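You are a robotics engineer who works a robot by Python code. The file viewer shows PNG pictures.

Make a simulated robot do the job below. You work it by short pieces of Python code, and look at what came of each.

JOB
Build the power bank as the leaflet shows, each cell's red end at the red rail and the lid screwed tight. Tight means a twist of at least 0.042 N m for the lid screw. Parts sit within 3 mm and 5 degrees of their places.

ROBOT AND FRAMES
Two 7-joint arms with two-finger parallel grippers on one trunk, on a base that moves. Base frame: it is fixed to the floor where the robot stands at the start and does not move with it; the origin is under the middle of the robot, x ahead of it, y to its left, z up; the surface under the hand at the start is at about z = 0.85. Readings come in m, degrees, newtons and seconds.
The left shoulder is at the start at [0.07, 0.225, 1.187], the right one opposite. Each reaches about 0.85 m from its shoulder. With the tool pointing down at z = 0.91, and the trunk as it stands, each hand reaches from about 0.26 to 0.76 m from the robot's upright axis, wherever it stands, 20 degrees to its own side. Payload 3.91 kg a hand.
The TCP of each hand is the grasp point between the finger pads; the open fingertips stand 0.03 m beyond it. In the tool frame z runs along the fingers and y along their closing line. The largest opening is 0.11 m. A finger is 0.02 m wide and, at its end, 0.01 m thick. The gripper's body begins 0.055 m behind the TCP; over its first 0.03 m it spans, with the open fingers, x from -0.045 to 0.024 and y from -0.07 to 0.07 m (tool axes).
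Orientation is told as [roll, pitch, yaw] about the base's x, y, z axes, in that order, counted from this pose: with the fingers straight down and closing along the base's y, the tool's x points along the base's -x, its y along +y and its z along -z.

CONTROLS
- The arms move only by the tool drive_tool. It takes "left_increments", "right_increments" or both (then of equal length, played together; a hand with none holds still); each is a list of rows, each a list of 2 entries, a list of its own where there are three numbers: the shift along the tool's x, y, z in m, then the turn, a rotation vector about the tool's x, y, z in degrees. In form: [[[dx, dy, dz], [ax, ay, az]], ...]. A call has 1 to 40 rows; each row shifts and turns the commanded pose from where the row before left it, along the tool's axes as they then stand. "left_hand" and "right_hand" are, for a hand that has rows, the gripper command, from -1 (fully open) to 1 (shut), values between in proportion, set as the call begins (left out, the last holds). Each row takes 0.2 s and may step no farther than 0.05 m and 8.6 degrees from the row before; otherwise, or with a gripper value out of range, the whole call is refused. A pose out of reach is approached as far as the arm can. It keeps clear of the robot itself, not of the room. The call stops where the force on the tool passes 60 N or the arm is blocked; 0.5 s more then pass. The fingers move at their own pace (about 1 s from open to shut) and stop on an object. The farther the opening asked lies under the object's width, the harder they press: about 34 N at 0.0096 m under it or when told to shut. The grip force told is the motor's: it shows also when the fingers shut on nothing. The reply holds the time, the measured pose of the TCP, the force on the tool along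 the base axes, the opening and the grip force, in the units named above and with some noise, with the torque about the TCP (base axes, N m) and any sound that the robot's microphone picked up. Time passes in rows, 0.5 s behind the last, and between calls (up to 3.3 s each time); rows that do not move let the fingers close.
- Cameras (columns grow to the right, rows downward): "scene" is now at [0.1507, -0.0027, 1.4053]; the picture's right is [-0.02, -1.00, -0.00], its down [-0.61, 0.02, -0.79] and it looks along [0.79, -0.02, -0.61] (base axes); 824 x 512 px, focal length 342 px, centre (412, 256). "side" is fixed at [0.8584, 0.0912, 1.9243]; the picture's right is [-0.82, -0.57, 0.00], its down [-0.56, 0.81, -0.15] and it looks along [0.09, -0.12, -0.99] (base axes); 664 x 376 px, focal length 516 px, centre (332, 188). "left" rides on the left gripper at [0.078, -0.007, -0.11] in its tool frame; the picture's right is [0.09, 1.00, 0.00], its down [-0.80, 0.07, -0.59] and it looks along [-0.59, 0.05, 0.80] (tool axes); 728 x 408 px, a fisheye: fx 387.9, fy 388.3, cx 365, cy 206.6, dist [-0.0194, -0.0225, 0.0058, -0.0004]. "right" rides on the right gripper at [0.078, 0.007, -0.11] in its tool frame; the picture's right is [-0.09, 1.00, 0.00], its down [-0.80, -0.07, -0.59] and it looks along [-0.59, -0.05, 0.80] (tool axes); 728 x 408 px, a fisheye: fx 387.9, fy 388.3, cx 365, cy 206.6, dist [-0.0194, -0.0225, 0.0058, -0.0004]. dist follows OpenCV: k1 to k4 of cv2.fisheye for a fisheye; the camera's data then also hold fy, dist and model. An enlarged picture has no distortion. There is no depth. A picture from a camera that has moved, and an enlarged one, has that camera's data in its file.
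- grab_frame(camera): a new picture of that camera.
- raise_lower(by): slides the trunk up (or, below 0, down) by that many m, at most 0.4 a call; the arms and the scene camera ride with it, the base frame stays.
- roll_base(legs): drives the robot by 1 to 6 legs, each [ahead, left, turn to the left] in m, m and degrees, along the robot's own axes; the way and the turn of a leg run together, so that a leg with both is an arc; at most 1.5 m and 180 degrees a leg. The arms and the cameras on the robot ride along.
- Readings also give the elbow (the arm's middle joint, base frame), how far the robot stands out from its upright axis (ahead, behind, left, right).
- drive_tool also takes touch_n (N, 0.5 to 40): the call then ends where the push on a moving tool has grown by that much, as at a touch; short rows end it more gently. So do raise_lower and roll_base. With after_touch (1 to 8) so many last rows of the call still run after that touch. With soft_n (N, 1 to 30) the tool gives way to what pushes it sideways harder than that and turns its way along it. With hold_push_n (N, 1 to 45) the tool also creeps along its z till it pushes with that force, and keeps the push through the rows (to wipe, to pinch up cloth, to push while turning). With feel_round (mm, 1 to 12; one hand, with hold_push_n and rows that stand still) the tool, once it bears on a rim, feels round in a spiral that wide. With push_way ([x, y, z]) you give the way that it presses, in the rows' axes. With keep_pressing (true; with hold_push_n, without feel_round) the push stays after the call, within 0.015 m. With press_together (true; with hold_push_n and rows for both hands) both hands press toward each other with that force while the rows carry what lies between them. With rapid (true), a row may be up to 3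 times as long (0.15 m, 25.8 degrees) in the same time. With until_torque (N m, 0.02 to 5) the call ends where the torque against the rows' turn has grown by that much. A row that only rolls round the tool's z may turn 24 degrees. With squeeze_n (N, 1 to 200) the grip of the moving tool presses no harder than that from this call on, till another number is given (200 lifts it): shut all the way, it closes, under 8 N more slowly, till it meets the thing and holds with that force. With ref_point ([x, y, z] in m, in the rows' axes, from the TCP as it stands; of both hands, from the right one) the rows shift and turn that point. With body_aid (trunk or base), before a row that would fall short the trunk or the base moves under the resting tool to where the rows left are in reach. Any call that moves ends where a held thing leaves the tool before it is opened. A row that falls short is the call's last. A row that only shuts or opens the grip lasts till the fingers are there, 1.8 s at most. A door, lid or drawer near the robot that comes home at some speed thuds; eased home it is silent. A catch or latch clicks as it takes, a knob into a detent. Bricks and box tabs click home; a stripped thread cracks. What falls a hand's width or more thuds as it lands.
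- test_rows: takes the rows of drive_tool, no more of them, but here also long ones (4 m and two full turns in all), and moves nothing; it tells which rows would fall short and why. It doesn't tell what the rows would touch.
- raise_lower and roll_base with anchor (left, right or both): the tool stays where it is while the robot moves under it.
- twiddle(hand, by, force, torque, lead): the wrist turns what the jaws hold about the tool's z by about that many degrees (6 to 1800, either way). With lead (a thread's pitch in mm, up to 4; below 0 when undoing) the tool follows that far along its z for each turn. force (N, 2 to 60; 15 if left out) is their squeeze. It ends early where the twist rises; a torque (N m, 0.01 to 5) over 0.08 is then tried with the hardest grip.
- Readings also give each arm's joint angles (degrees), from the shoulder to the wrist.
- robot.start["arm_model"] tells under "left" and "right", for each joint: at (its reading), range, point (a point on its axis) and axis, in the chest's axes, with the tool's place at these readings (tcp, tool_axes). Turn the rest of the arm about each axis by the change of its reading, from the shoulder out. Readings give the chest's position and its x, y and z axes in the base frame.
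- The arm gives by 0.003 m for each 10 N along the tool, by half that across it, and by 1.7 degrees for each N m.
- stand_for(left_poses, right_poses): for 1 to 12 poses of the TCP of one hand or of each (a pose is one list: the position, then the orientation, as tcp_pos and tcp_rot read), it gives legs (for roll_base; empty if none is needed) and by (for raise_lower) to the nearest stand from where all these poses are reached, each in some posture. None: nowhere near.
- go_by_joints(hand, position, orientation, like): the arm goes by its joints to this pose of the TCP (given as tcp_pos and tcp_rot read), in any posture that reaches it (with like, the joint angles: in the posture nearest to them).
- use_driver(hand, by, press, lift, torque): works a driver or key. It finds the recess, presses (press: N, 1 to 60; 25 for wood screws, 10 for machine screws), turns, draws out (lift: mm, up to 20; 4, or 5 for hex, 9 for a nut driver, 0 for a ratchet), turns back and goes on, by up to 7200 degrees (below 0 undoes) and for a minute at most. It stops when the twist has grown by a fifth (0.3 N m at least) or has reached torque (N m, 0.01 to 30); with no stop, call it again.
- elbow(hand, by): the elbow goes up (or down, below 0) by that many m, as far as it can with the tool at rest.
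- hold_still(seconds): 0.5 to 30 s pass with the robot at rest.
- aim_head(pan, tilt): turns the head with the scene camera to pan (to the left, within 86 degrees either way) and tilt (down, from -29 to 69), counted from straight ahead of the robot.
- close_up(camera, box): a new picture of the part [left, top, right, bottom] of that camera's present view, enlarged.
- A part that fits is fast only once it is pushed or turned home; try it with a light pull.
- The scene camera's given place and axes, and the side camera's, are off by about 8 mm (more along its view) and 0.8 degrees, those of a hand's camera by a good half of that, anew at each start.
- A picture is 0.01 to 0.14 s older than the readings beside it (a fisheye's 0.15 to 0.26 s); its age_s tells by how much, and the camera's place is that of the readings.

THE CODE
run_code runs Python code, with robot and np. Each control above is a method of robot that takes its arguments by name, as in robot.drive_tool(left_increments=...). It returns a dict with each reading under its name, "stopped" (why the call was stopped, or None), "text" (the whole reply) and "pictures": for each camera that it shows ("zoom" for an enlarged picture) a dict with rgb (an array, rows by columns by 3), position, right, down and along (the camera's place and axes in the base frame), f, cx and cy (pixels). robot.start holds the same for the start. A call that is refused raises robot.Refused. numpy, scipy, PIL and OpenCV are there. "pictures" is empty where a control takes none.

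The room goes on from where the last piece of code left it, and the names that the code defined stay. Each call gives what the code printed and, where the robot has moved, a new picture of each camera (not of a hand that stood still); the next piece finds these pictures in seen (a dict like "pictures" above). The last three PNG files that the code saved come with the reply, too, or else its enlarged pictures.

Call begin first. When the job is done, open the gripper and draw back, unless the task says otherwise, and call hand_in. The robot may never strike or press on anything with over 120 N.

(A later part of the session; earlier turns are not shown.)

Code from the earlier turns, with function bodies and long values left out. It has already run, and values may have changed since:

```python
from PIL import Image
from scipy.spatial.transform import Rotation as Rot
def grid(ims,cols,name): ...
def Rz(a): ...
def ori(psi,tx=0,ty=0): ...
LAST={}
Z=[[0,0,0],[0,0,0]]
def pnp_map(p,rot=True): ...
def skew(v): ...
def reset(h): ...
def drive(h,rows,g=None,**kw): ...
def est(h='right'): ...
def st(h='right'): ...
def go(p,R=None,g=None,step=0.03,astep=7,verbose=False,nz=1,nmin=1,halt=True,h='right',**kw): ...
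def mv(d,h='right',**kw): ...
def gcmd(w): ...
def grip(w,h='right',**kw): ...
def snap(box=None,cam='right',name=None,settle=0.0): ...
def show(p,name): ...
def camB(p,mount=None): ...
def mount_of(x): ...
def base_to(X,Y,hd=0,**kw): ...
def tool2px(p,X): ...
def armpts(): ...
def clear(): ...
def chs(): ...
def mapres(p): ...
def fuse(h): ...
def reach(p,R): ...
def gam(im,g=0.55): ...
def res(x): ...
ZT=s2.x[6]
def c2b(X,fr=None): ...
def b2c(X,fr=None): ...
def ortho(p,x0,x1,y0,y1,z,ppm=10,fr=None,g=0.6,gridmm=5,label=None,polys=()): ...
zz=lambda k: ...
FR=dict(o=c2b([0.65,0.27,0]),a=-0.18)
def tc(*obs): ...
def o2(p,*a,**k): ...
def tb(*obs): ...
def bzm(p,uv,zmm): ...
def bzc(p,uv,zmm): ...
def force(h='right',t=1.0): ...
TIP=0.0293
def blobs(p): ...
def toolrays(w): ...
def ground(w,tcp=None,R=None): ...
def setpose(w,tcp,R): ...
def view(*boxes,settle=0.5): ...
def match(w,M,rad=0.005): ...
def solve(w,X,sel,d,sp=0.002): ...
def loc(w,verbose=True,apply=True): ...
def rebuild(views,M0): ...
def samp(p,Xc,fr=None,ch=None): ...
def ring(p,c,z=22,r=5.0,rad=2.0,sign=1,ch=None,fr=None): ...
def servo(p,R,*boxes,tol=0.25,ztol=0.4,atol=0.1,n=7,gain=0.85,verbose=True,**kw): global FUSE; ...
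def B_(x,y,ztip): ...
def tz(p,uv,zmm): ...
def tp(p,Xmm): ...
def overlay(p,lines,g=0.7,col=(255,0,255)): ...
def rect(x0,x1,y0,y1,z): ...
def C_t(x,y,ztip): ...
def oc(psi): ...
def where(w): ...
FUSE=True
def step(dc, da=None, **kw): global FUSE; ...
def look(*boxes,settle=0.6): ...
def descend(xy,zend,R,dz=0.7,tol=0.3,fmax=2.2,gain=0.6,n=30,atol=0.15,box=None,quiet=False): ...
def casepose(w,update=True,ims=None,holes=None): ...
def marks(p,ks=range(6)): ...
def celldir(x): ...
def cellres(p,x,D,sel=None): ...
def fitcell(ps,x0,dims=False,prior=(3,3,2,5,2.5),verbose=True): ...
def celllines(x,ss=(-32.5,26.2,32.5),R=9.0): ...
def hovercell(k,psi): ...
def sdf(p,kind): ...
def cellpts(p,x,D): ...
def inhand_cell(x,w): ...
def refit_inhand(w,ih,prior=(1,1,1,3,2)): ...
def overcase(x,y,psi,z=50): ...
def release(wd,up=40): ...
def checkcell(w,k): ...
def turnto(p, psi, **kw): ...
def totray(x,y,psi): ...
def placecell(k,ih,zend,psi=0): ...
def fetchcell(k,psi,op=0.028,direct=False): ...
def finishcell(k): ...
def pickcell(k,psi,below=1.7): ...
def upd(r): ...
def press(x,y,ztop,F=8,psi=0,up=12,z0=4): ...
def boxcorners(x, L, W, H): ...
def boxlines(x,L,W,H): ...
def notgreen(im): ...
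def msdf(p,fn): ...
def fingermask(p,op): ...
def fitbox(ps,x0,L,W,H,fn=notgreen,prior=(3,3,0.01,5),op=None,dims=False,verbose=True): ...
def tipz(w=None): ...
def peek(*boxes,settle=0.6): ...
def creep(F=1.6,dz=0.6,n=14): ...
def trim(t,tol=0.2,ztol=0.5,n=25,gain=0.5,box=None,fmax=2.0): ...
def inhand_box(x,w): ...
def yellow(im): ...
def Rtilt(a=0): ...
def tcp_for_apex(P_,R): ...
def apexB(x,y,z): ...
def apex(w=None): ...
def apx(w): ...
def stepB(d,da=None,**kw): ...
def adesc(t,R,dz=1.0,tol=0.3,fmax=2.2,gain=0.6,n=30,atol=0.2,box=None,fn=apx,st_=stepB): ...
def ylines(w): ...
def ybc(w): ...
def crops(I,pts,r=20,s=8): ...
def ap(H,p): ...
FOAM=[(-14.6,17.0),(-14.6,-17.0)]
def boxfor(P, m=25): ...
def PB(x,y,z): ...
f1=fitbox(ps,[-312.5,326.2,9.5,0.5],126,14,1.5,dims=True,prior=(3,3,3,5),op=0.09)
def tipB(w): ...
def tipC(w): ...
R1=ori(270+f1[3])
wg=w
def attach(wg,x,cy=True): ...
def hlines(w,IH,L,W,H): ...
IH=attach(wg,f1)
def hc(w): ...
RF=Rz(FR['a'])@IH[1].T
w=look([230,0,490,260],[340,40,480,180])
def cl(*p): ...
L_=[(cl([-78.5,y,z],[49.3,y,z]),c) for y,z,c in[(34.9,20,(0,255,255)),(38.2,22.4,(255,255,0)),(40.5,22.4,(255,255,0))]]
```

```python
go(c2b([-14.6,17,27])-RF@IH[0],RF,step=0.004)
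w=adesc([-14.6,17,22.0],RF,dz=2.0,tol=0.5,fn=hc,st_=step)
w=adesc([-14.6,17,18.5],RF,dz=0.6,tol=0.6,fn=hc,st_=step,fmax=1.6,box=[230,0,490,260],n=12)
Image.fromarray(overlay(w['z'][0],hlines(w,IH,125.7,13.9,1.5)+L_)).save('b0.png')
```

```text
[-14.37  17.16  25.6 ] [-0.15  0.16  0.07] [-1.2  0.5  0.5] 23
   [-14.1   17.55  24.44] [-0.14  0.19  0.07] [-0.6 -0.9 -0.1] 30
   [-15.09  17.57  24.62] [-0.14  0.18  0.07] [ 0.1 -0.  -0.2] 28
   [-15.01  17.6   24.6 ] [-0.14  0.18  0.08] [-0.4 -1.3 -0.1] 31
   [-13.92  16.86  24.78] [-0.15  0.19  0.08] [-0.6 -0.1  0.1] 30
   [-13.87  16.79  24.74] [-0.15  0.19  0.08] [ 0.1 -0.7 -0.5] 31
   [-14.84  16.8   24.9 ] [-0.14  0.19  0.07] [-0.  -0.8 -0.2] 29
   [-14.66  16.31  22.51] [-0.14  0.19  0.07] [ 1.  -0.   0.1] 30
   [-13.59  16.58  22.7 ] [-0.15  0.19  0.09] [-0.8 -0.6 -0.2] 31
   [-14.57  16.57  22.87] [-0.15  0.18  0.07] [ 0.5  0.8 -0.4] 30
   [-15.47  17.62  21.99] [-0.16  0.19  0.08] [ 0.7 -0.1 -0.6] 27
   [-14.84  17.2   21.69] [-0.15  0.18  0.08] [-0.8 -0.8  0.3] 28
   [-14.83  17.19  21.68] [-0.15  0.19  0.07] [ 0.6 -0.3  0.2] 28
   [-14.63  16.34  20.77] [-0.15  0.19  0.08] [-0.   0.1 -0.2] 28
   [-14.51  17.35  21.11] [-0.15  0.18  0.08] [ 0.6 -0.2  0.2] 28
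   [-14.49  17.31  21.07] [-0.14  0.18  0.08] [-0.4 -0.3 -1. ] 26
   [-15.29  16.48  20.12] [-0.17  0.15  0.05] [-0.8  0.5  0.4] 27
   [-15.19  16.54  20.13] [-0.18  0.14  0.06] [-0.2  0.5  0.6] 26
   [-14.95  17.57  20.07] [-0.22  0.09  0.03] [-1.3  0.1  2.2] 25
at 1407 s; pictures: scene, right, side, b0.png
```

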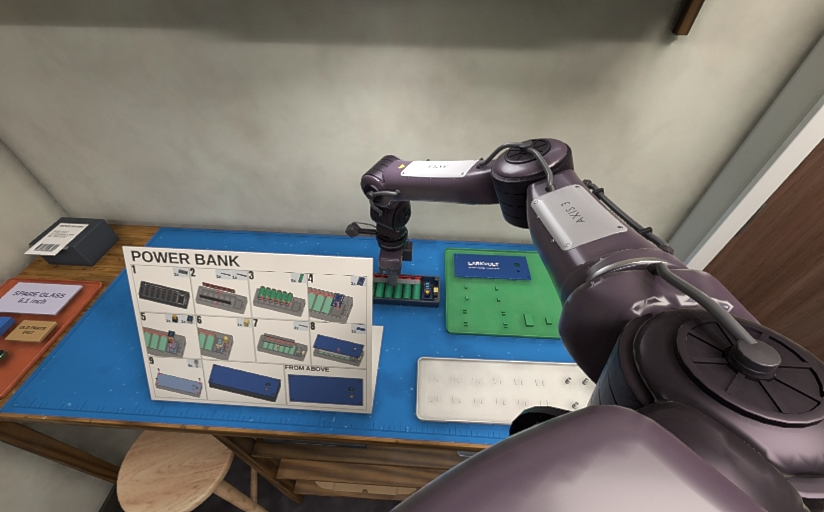

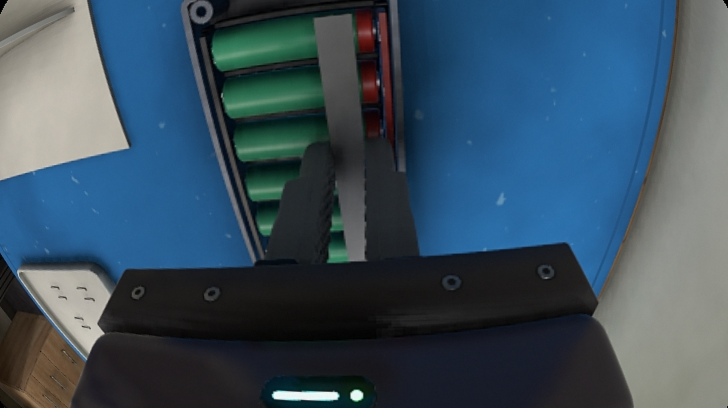

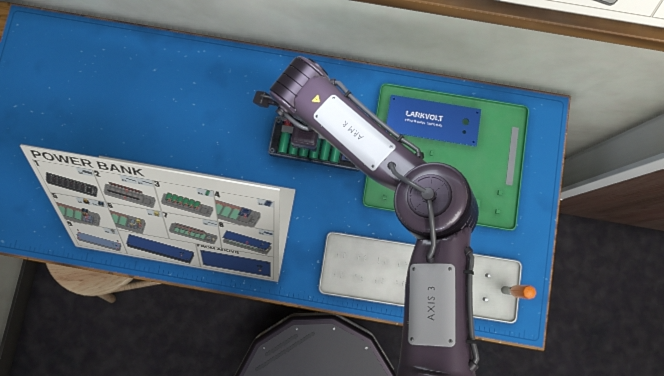

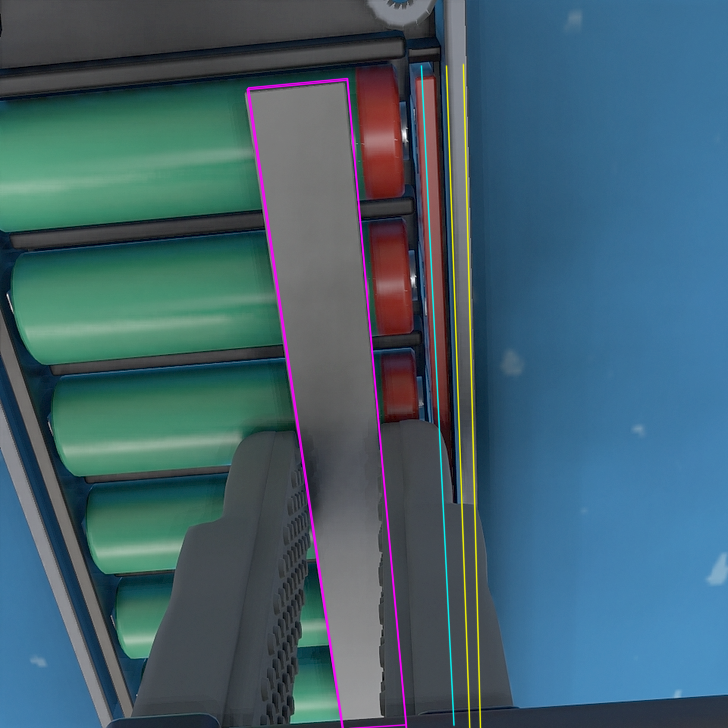

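```python
step([0,0,0.3]); grip(0.0175); print(LAST['right_opening'],force(t=0.8))
mv([0,0,5],step=0.002); mv([0,0,30],step=0.006)
w=look([230,0,490,260]); print(w['n'])
def flines(x,y,z=21.5): return cl([x-62.85,y-7,z],[x+62.85,y-7,z],[x+62.85,y+7,z],[x-62.85,y+7,z],[x-62.85,y-7,z])
Image.fromarray(overlay(w['z'][0],[flines(*FOAM[0])])).save('b1.png')
```

```text
0.0169 [ 1.4867 -2.0173  1.9   ]
35
at 1412 s; pictures: scene, right, side, b1.png
```

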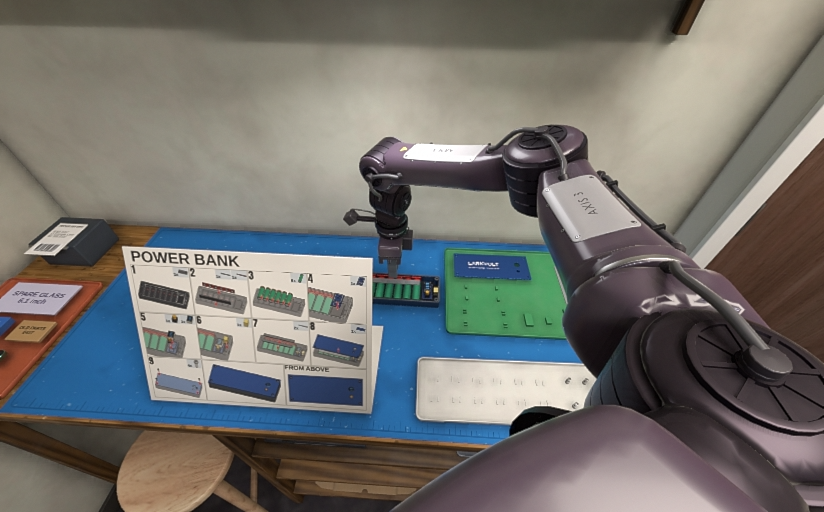

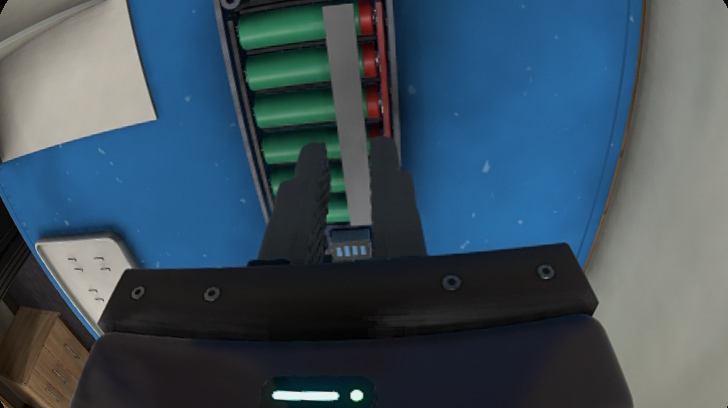

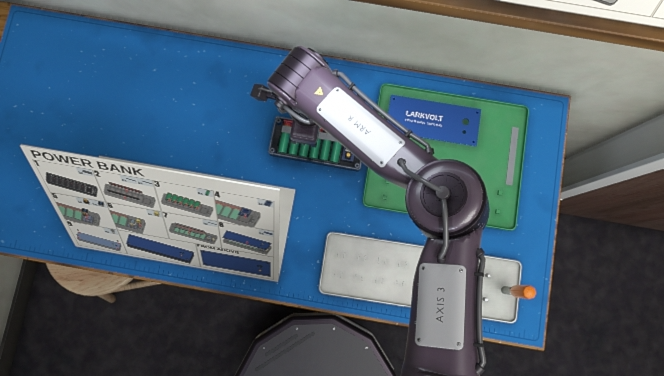

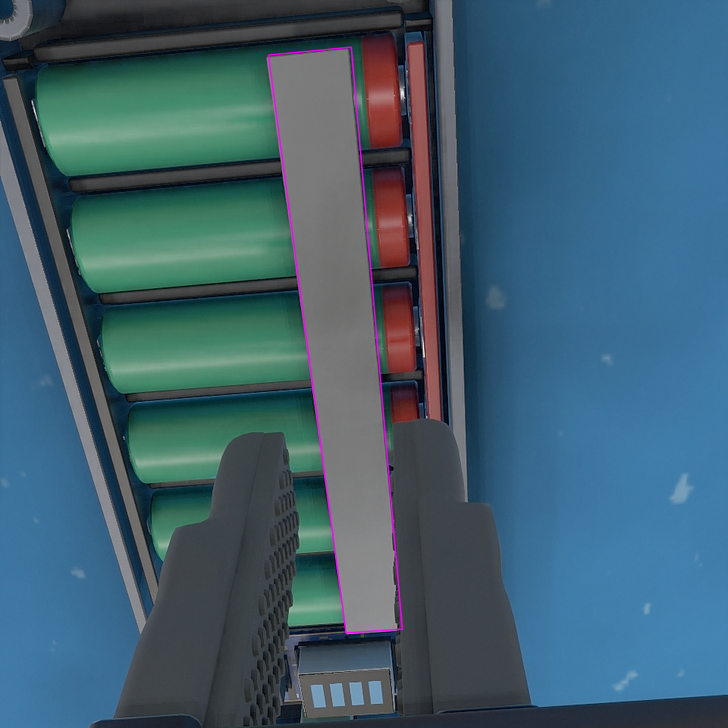

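```python
grip(0,squeeze_n=10)
press(-14.6,17,21.5,F=6,psi=270,up=12,z0=3)
mv([0,0,25],g=gcmd(0.03))
w=look([230,0,490,260]); print(w['n'])
Image.fromarray(overlay(w['z'][0],[flines(*FOAM[0])])).save('b0.png')
```

```text
press [-15.29  17.22  21.81] [-0.  -0.8  0.2]
38
at 1423 s; pictures: scene, right, side, b0.png
```

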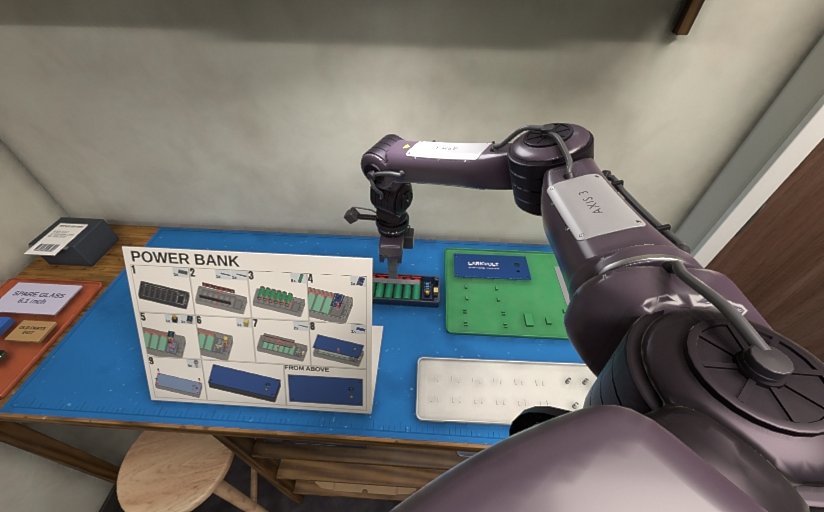

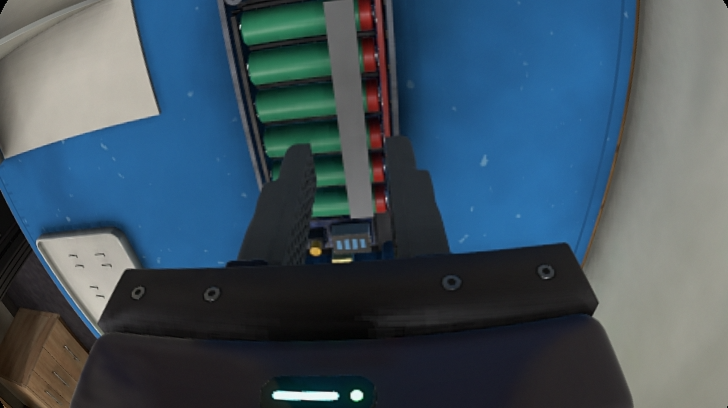

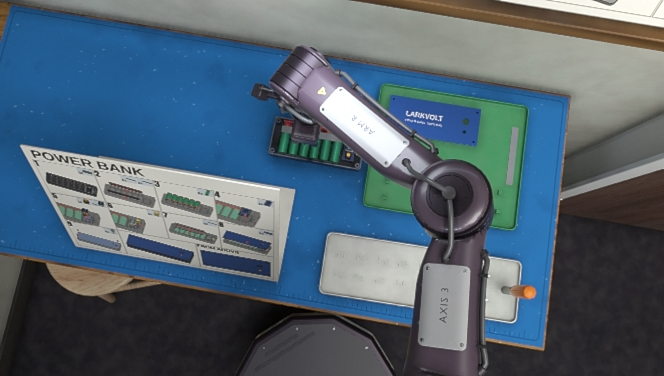

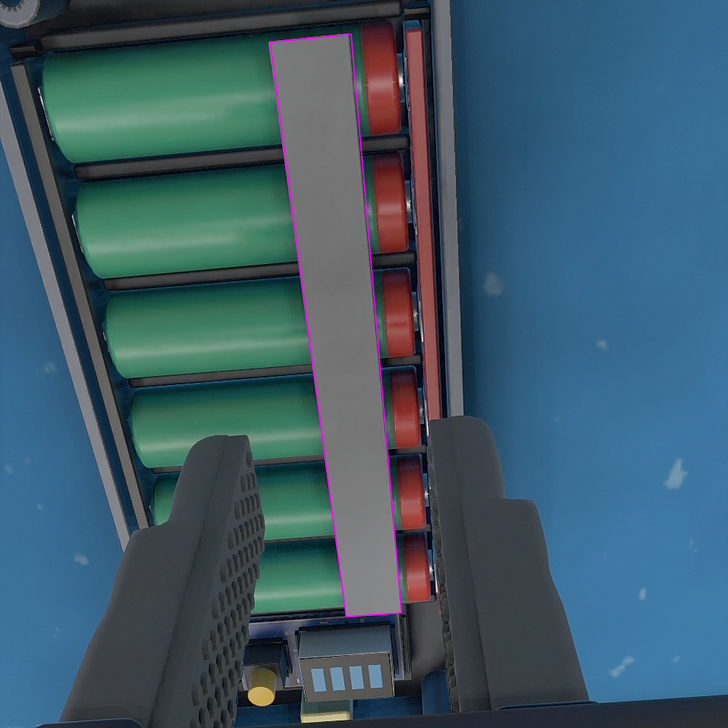

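```python
print(reach(B_(-110,386,4),ori(180)), reach(B_(-110,386,60),ori(180)))
go(B_(-330,370,62),ori(240),g=gcmd(0.09),verbose=True); print(clear())
go(B_(-190,386,62),ori(180),verbose=True); print(clear())
```

```text
(29, 51) (18, 55)
R p [-330.2  370.2  944.2] rd [-1.9  1.6  1.7] rot [  -0.     -0.03 -119.97] F [ 0.5 -0.   0.5] open 90.2 grip 0.1 q [  84   72 -103   74  -72    4 -106]
[np.float64(0.211), np.float64(0.243)]
R p [-190.2  385.9  944.1] rd [-1.7 -0.1  0.6] rot [  0.03  -0.01 179.96] F [-0.2  0.8  0.8] open 90.2 grip 0.1 q [ 77  83 -98  65 -71   7 -65]
[np.float64(0.333), np.float64(0.225)]
at 1428 s; pictures: scene, right, side
```

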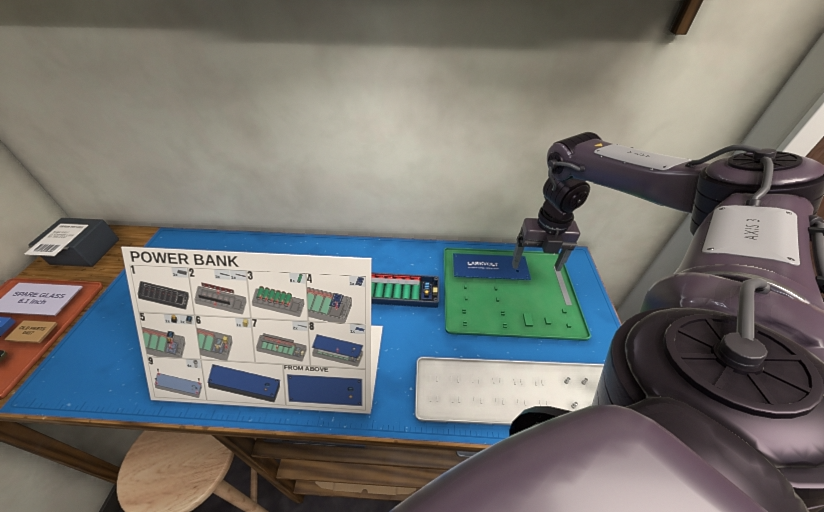

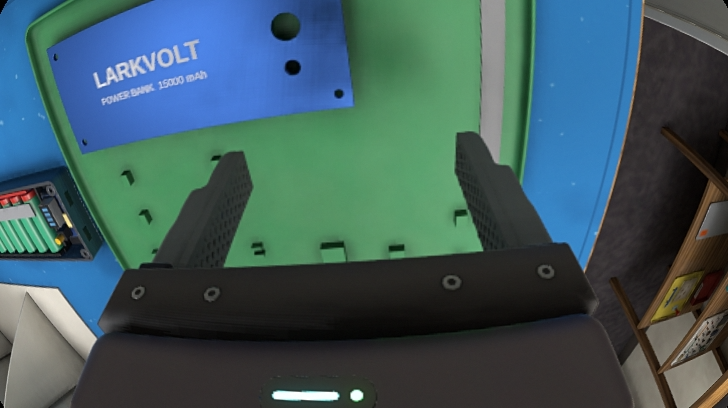

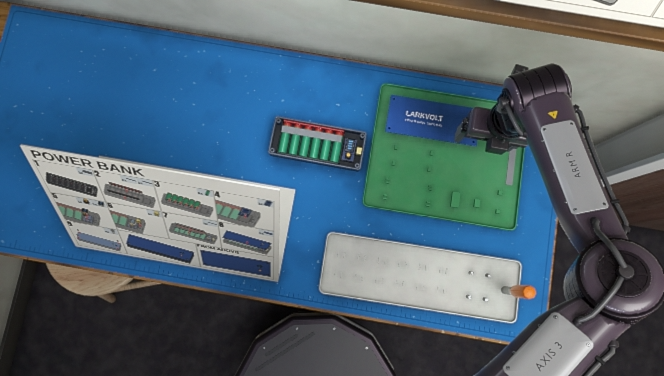

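```python
F2=np.array([PB(-117.5,323,4),PB(-103,323,4),PB(-103,449,4),PB(-117.5,449,4)])
V=[]
for xyz in [(-140,400,45),(-85,400,45),(-110,400,45)]:
    go(B_(*xyz),ori(180),g=gcmd(0.10))
    w=look(boxfor(F2[:2],35),boxfor(F2[2:],35)); V.append(w); print(w['n'],np.round(tipB(w),1))
ps=[z for w in V for z in w['z']]
f2=fitbox(ps,[-110.3,386,3,90],125.7,13.9,1.5,dims=True,prior=(3,3,3,5),op=0.10)
grid([overlay(z,boxlines(f2,125.7,13.9,1.5)) for z in ps],2,'b1.png')
im=Image.open('b1.png'); im.resize((im.width*2//3,im.height*2//3),Image.LANCZOS).save('b1.png')
```

```text
loc: too few
0 [-140.3  400.    45. ]
4 [-87.4 402.5  48. ]
4 [-109.7  400.3   43.6]
  box [-109.98  389.89   11.92   91.01   -5.27   -0.57] n [27, 40, 27, 34, 27, 38] med 0.063
at 1432 s; pictures: scene, right, side, b1.png
```

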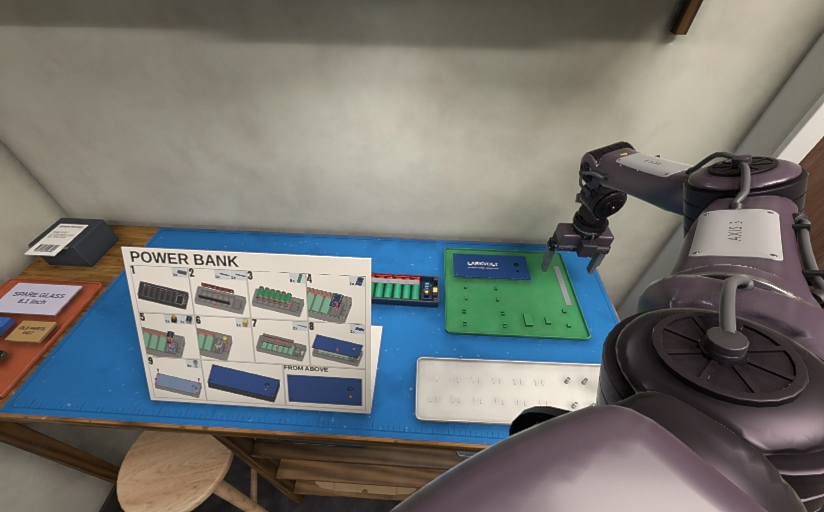

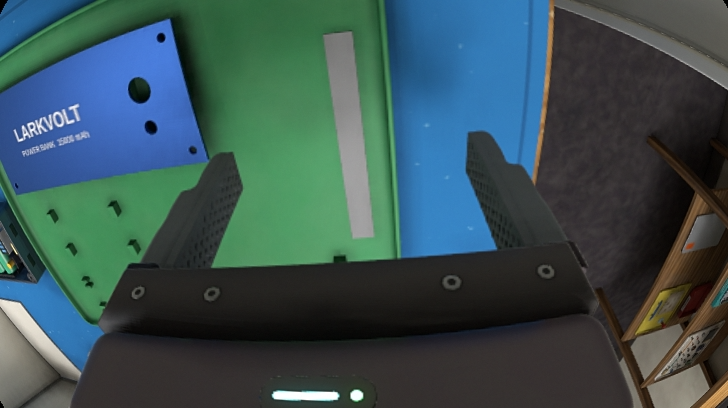

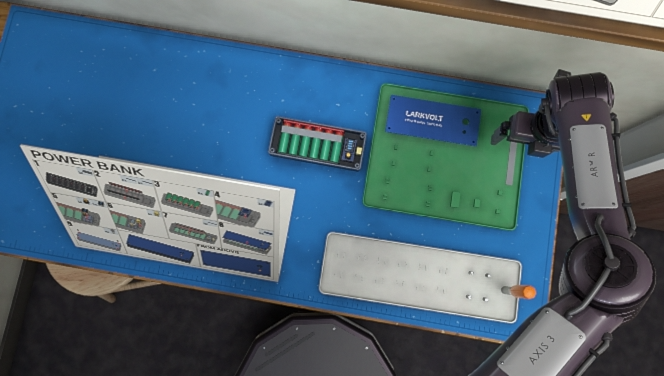

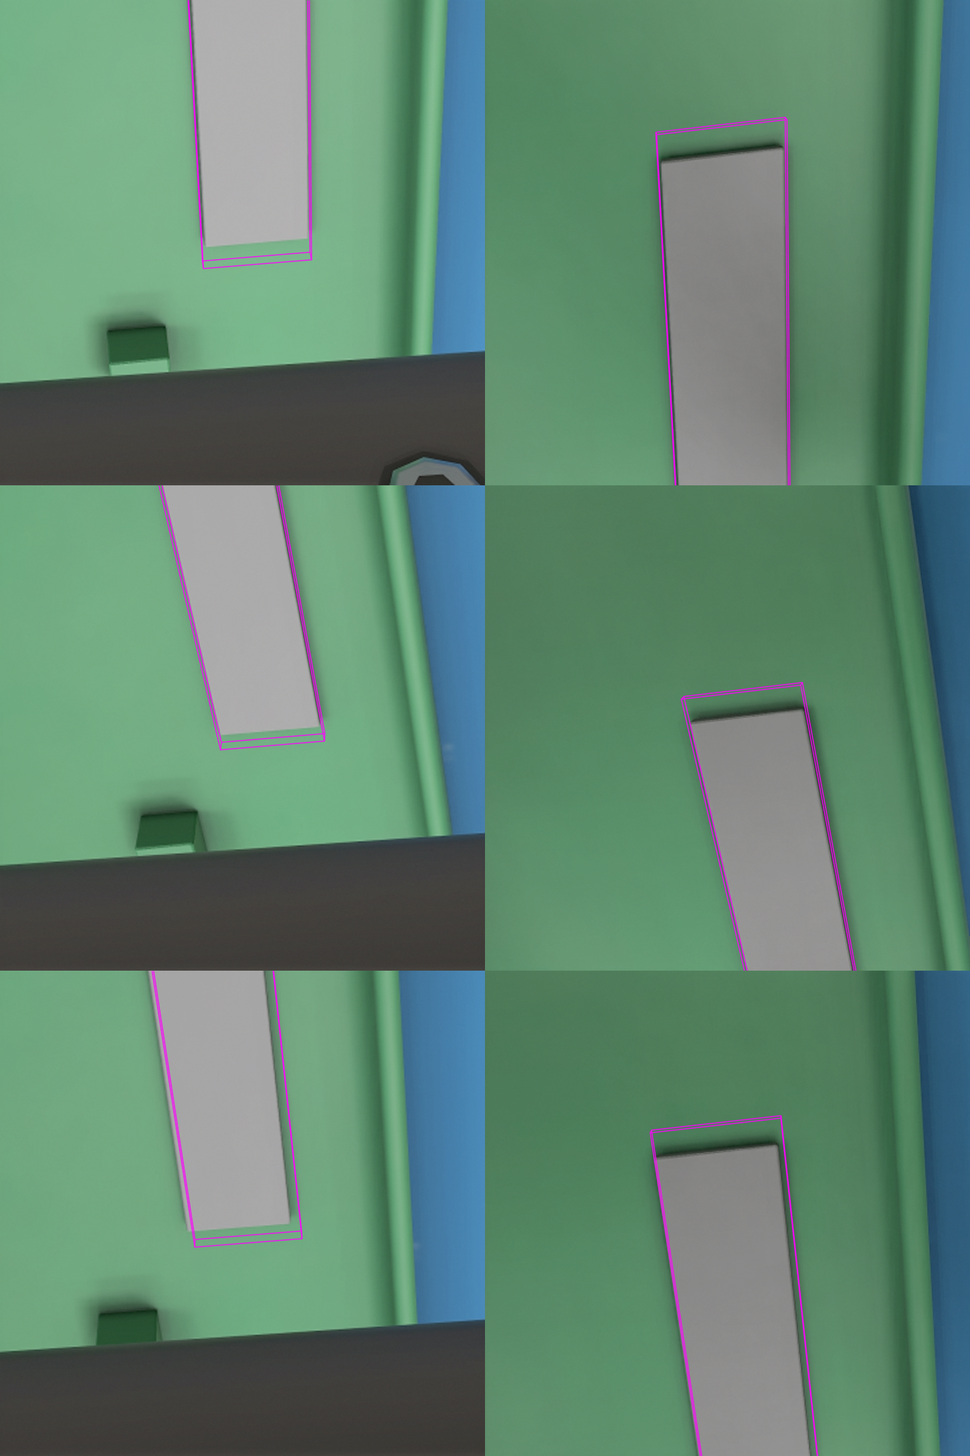

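```python
for w in V:
    setpose(w,*w['t0']); print(np.round(tipB(w),1))
for w in V: fitbox(w['z'],[-110.3,386,3,90],125.7,13.9,1.5,prior=(3,3,3,5),op=0.10)
reset('right'); st()
w=view(boxfor(F2[:2],35),boxfor(F2[2:],35),[300,60,460,220])
f2=fitbox(w['z'],[-110.3,386,3,90],125.7,13.9,1.5,prior=(3,3,3,5),op=0.10)
Ls=[(np.array([PB(f2[0]+d,340,f2[2]),PB(f2[0]+d-2.0,450,f2[2])]),(255,255,0)) for d in (17,20,23)]
grid([overlay(w['z'][2],boxlines(f2,125.7,13.9,1.5)+Ls),overlay(V[0]['z'][1],Ls)],2,'b0.png')
```

```text
[-140.3  400.    45. ]
[-85.2 400.4  45.4]
[-110.  400.   45.]
  box [-109.02  385.46    2.53   91.  ] n [27, 38] med 0.04
  box [-109.22  383.72    1.58   91.2 ] n [26, 33] med 0.012
  box [-111.52  385.67    5.62   90.59] n [26, 36] med 0.021
R p [-108.6  400.3  925.9] rd [0. 0. 0.] rot [  -0.1    0.  -179.7] F [ 0.6 -0.1  0. ] open 100.6 grip 0.0 q [  71   82 -100   49  -66   16  -77]
  box [-110.19  385.96    4.36   90.88] n [26, 36, 48] med 0.03
at 1433 s; pictures: scene, side, b0.png
```

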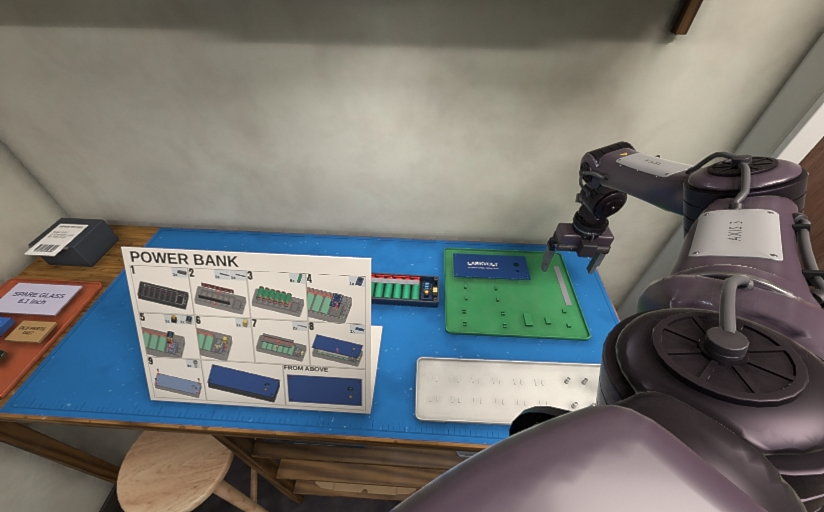

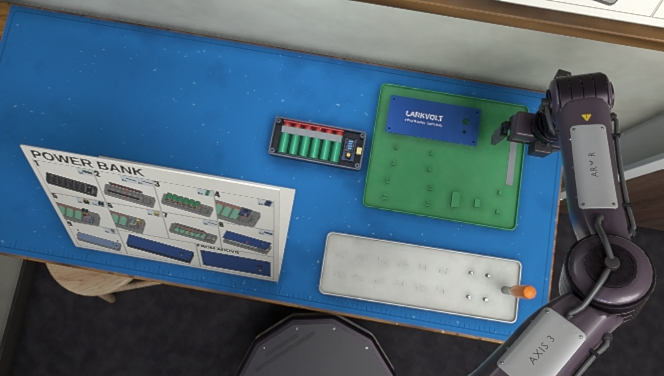

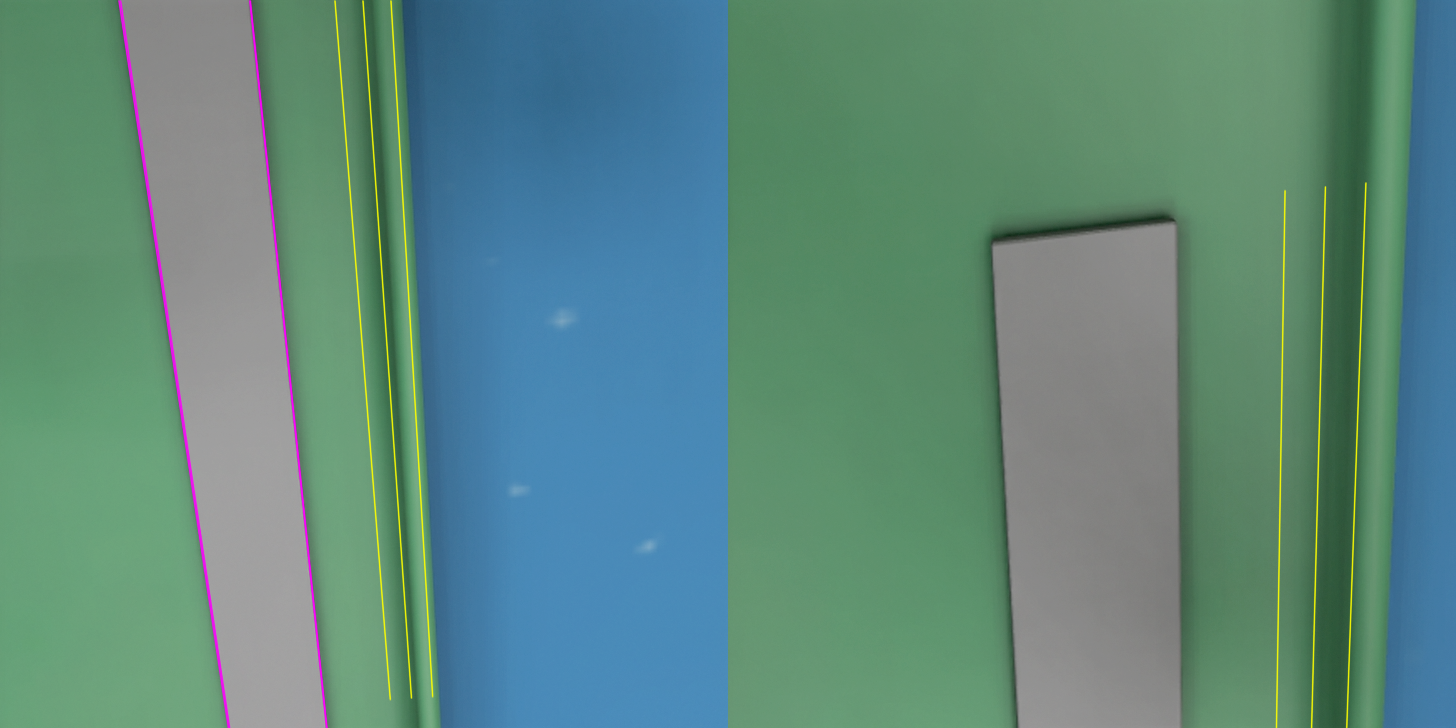

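```python
R2=ori(180+f2[3]-90)
go(B_(f2[0]-0.8,f2[1],20),R2,g=gcmd(0.020),step=0.01); grip(0.020)
def relfit(x0,pz=0.3):
    w=view([230,0,490,260]); x=fitbox(w['z'],x0,125.7,13.9,1.5,prior=(3,3,pz,5)); d=(w['R'].T@(PB(*x[:3])-w['tcp']))*1000
    print('  strip in tool',np.round(d,2),'open',LAST['right_opening'],np.round(force(t=0.5),1)); return w,x,d
w,x,d=relfit(f2,3)
Image.fromarray(overlay(w['z'][0],boxlines(x,125.7,13.9,1.5))).save('b1.png')
```

```text
box [-110.74  387.02    4.86   91.05] n [72] med 0.031
  strip in tool [ 2.35  0.56 44.01] open 0.0583 [-0.2 -0.2 -0.2]
at 1437 s; pictures: scene, right, side, b1.png
```

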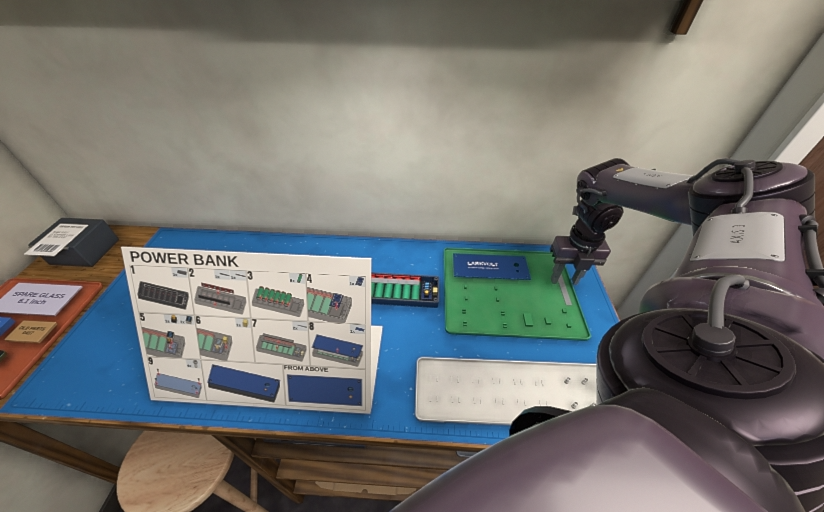

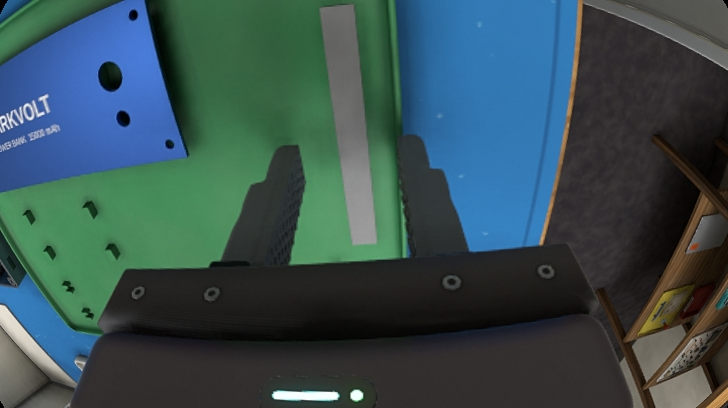

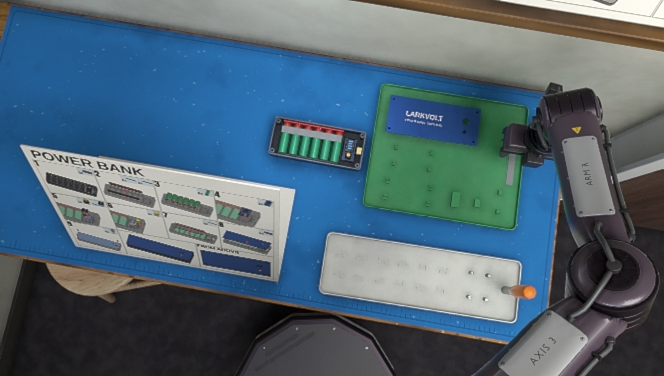

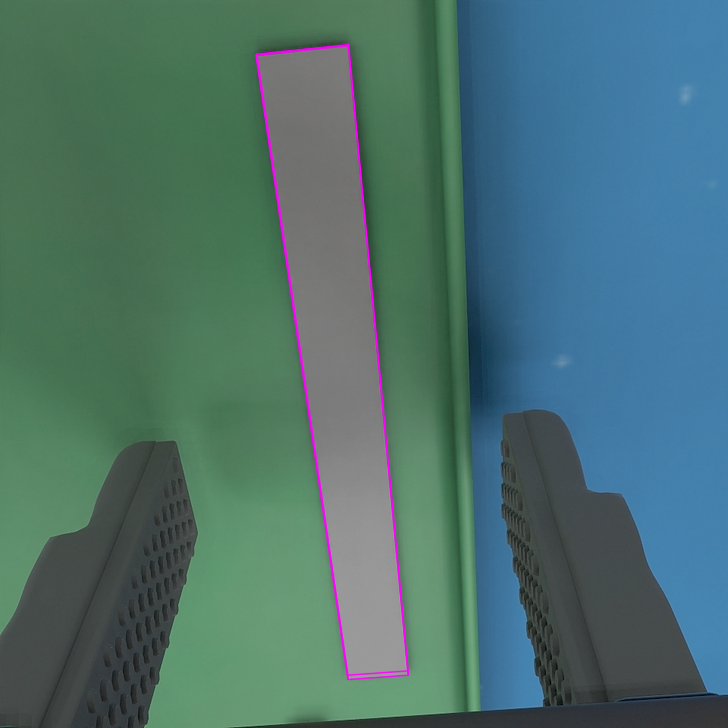

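```python
def waitopen(wd,tol=0.0015,n=10):
    for i in range(n):
        if abs(LAST['right_opening']-wd)<tol: break
        o=LAST['right_opening']; upd(robot.hold_still(seconds=0.7))
        if abs(o-LAST['right_opening'])<0.0003: break
    print('  opening',LAST['right_opening'])
waitopen(0.020)
def tstep(d,**kw):
    global FUSE
    FUSE=False
    try: return drive('right',[[(np.array(d,float)/1000).tolist(),[0,0,0]],Z],**kw)
    finally: FUSE=True
tstep([2.3,-0.3,4]); w,x,d=relfit(x,3)
tstep([d[0]*0.6,(d[1]-0.8)*0.6,max(0,d[2]-29.3-5)]); w,x,d=relfit(x,1)
Image.fromarray(overlay(w['z'][0],boxlines(x,125.7,13.9,1.5))).save('b0.png')
```

```text
opening 0.0221
  box [-111.04  385.97    4.01   91.07] n [72] med 0.038
  strip in tool [-0.99  0.55 40.87] open 0.0221 [ 0.2  0.9 -0.9]
  box [-111.49  386.45    1.86   91.08] n [73] med 0.036
  strip in tool [ 0.09  0.25 36.44] open 0.0255 [ 1.  -0.7  6.8]
at 1443 s; pictures: scene, right, side, b0.png
```

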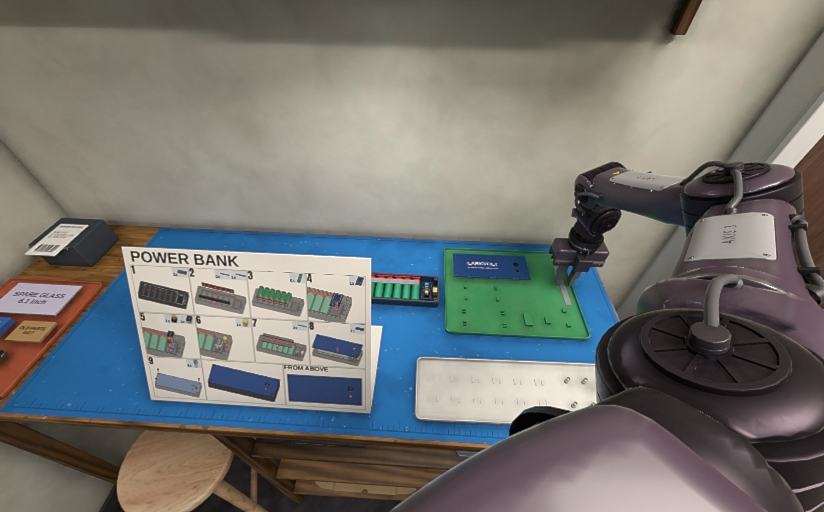

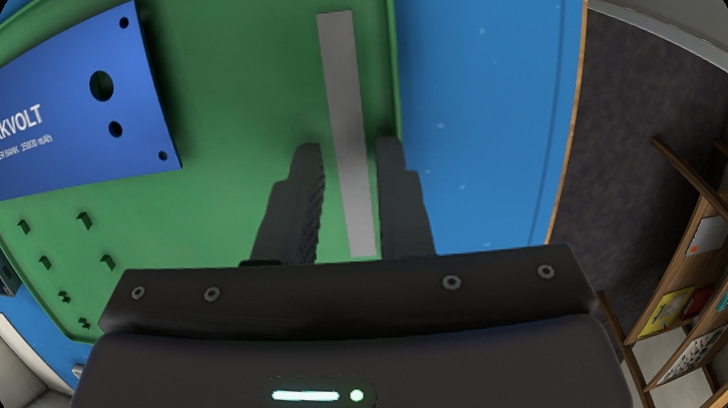

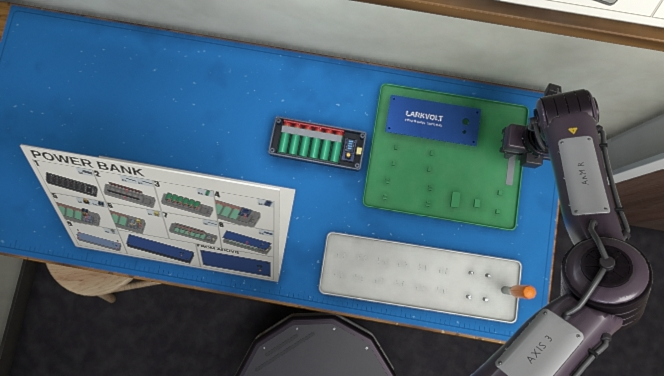

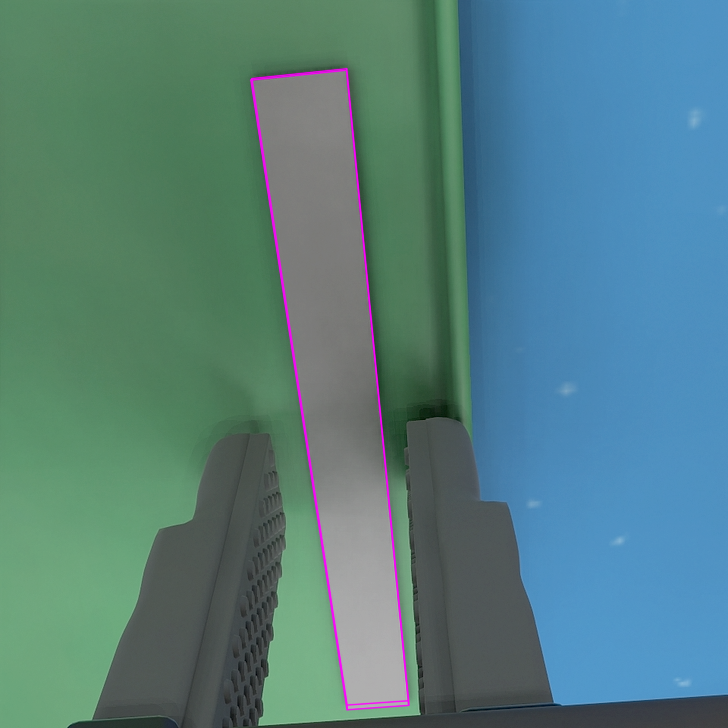

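```python
tstep([0,0,-4.5]); print(force(t=0.8),LAST['right_opening'])
for i in range(3):
    upd(robot.hold_still(seconds=1.0)); print(LAST['right_opening'])
w,x,d=relfit(x,1)
Image.fromarray(overlay(w['z'][0],boxlines(x,125.7,13.9,1.5))).save('b1.png')
```

```text
[-0.4532  0.2113  0.7   ] 0.0201
0.0201
0.0201
0.0201
  box [-110.91  386.1     5.05   90.61] n [65] med 0.035
  strip in tool [-0.27  0.83 37.75] open 0.0201 [-0.5 -0.5  0.4]
at 1449 s; pictures: scene, side, b1.png
```

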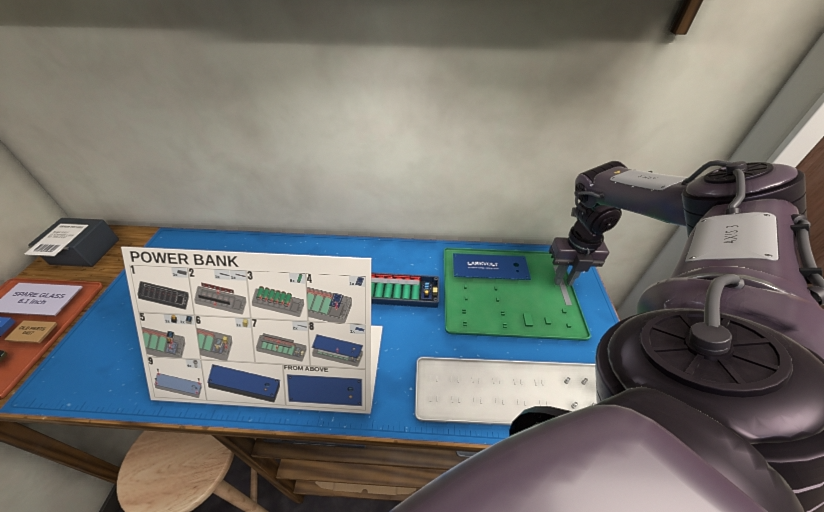

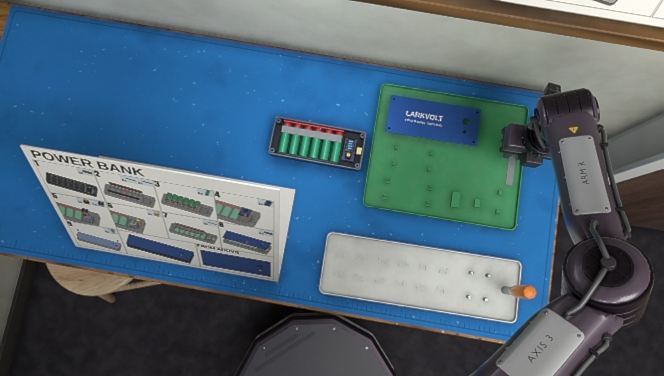

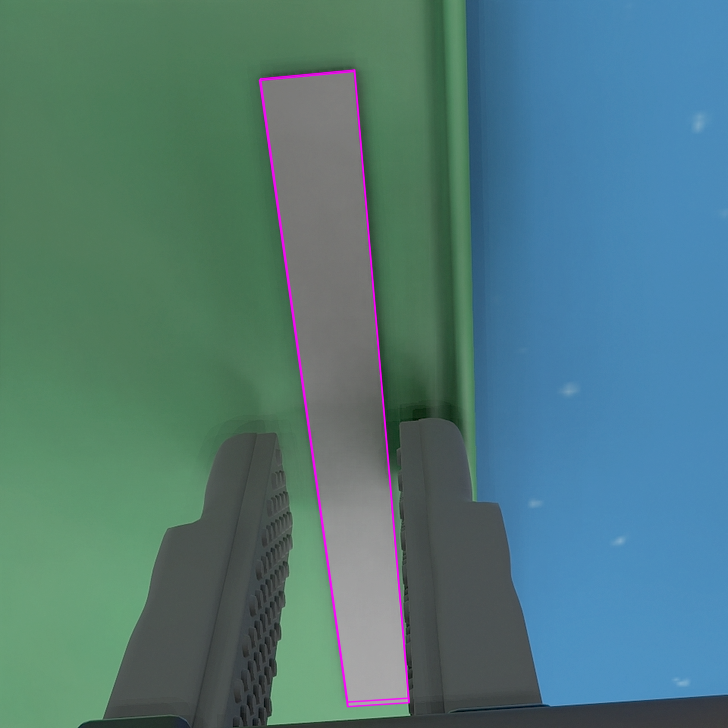

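```python
for i in range(14):
    tstep([0,0,1.2 if d[2]>32.5 else 0.6]); f=force(t=0.8)
    w=view([230,0,490,260],settle=0.5); x=fitbox(w['z'],x,125.7,13.9,1.5,prior=(3,3,1,5),verbose=False); d=(w['R'].T@(PB(*x[:3])-w['tcp']))*1000
    print(np.round(d,2),np.round(f,1))
    if f[2]>1.6 or abs(f[0])>2.5: break
Image.fromarray(overlay(w['z'][0],boxlines(x,125.7,13.9,1.5))).save('b0.png')
```

```text
[-0.18  0.45 37.2 ] [-0.4  0.4 -0.6]
[ 0.32  0.33 35.95] [-1.8  0.1  0.2]
[-0.03  1.11 34.61] [ 0.1 -0.  -0.8]
[ 0.51  0.86 34.47] [-0.1  0.7 -0.5]
[ 0.59  0.64 32.54] [-0.4 -0.1 -0.8]
[ 0.77  1.24 31.19] [ 0.4 -0.3 -0.6]
[ 0.4   1.12 30.31] [ 0.  -0.4 -0.1]
[ 0.41  1.13 30.2 ] [-1.  -0.3 -0.3]
[ 0.61  1.5  29.22] [-0.1 -0.3  0.9]
[ 0.6   1.47 29.33] [-0.6 -0.8  0.7]
[ 0.11  1.24 29.56] [ 0.6 -0.4  0.4]
[ 0.12  1.23 29.52] [-0.8  1.7  2.8]
at 1471 s; pictures: scene, right, side, b0.png
```

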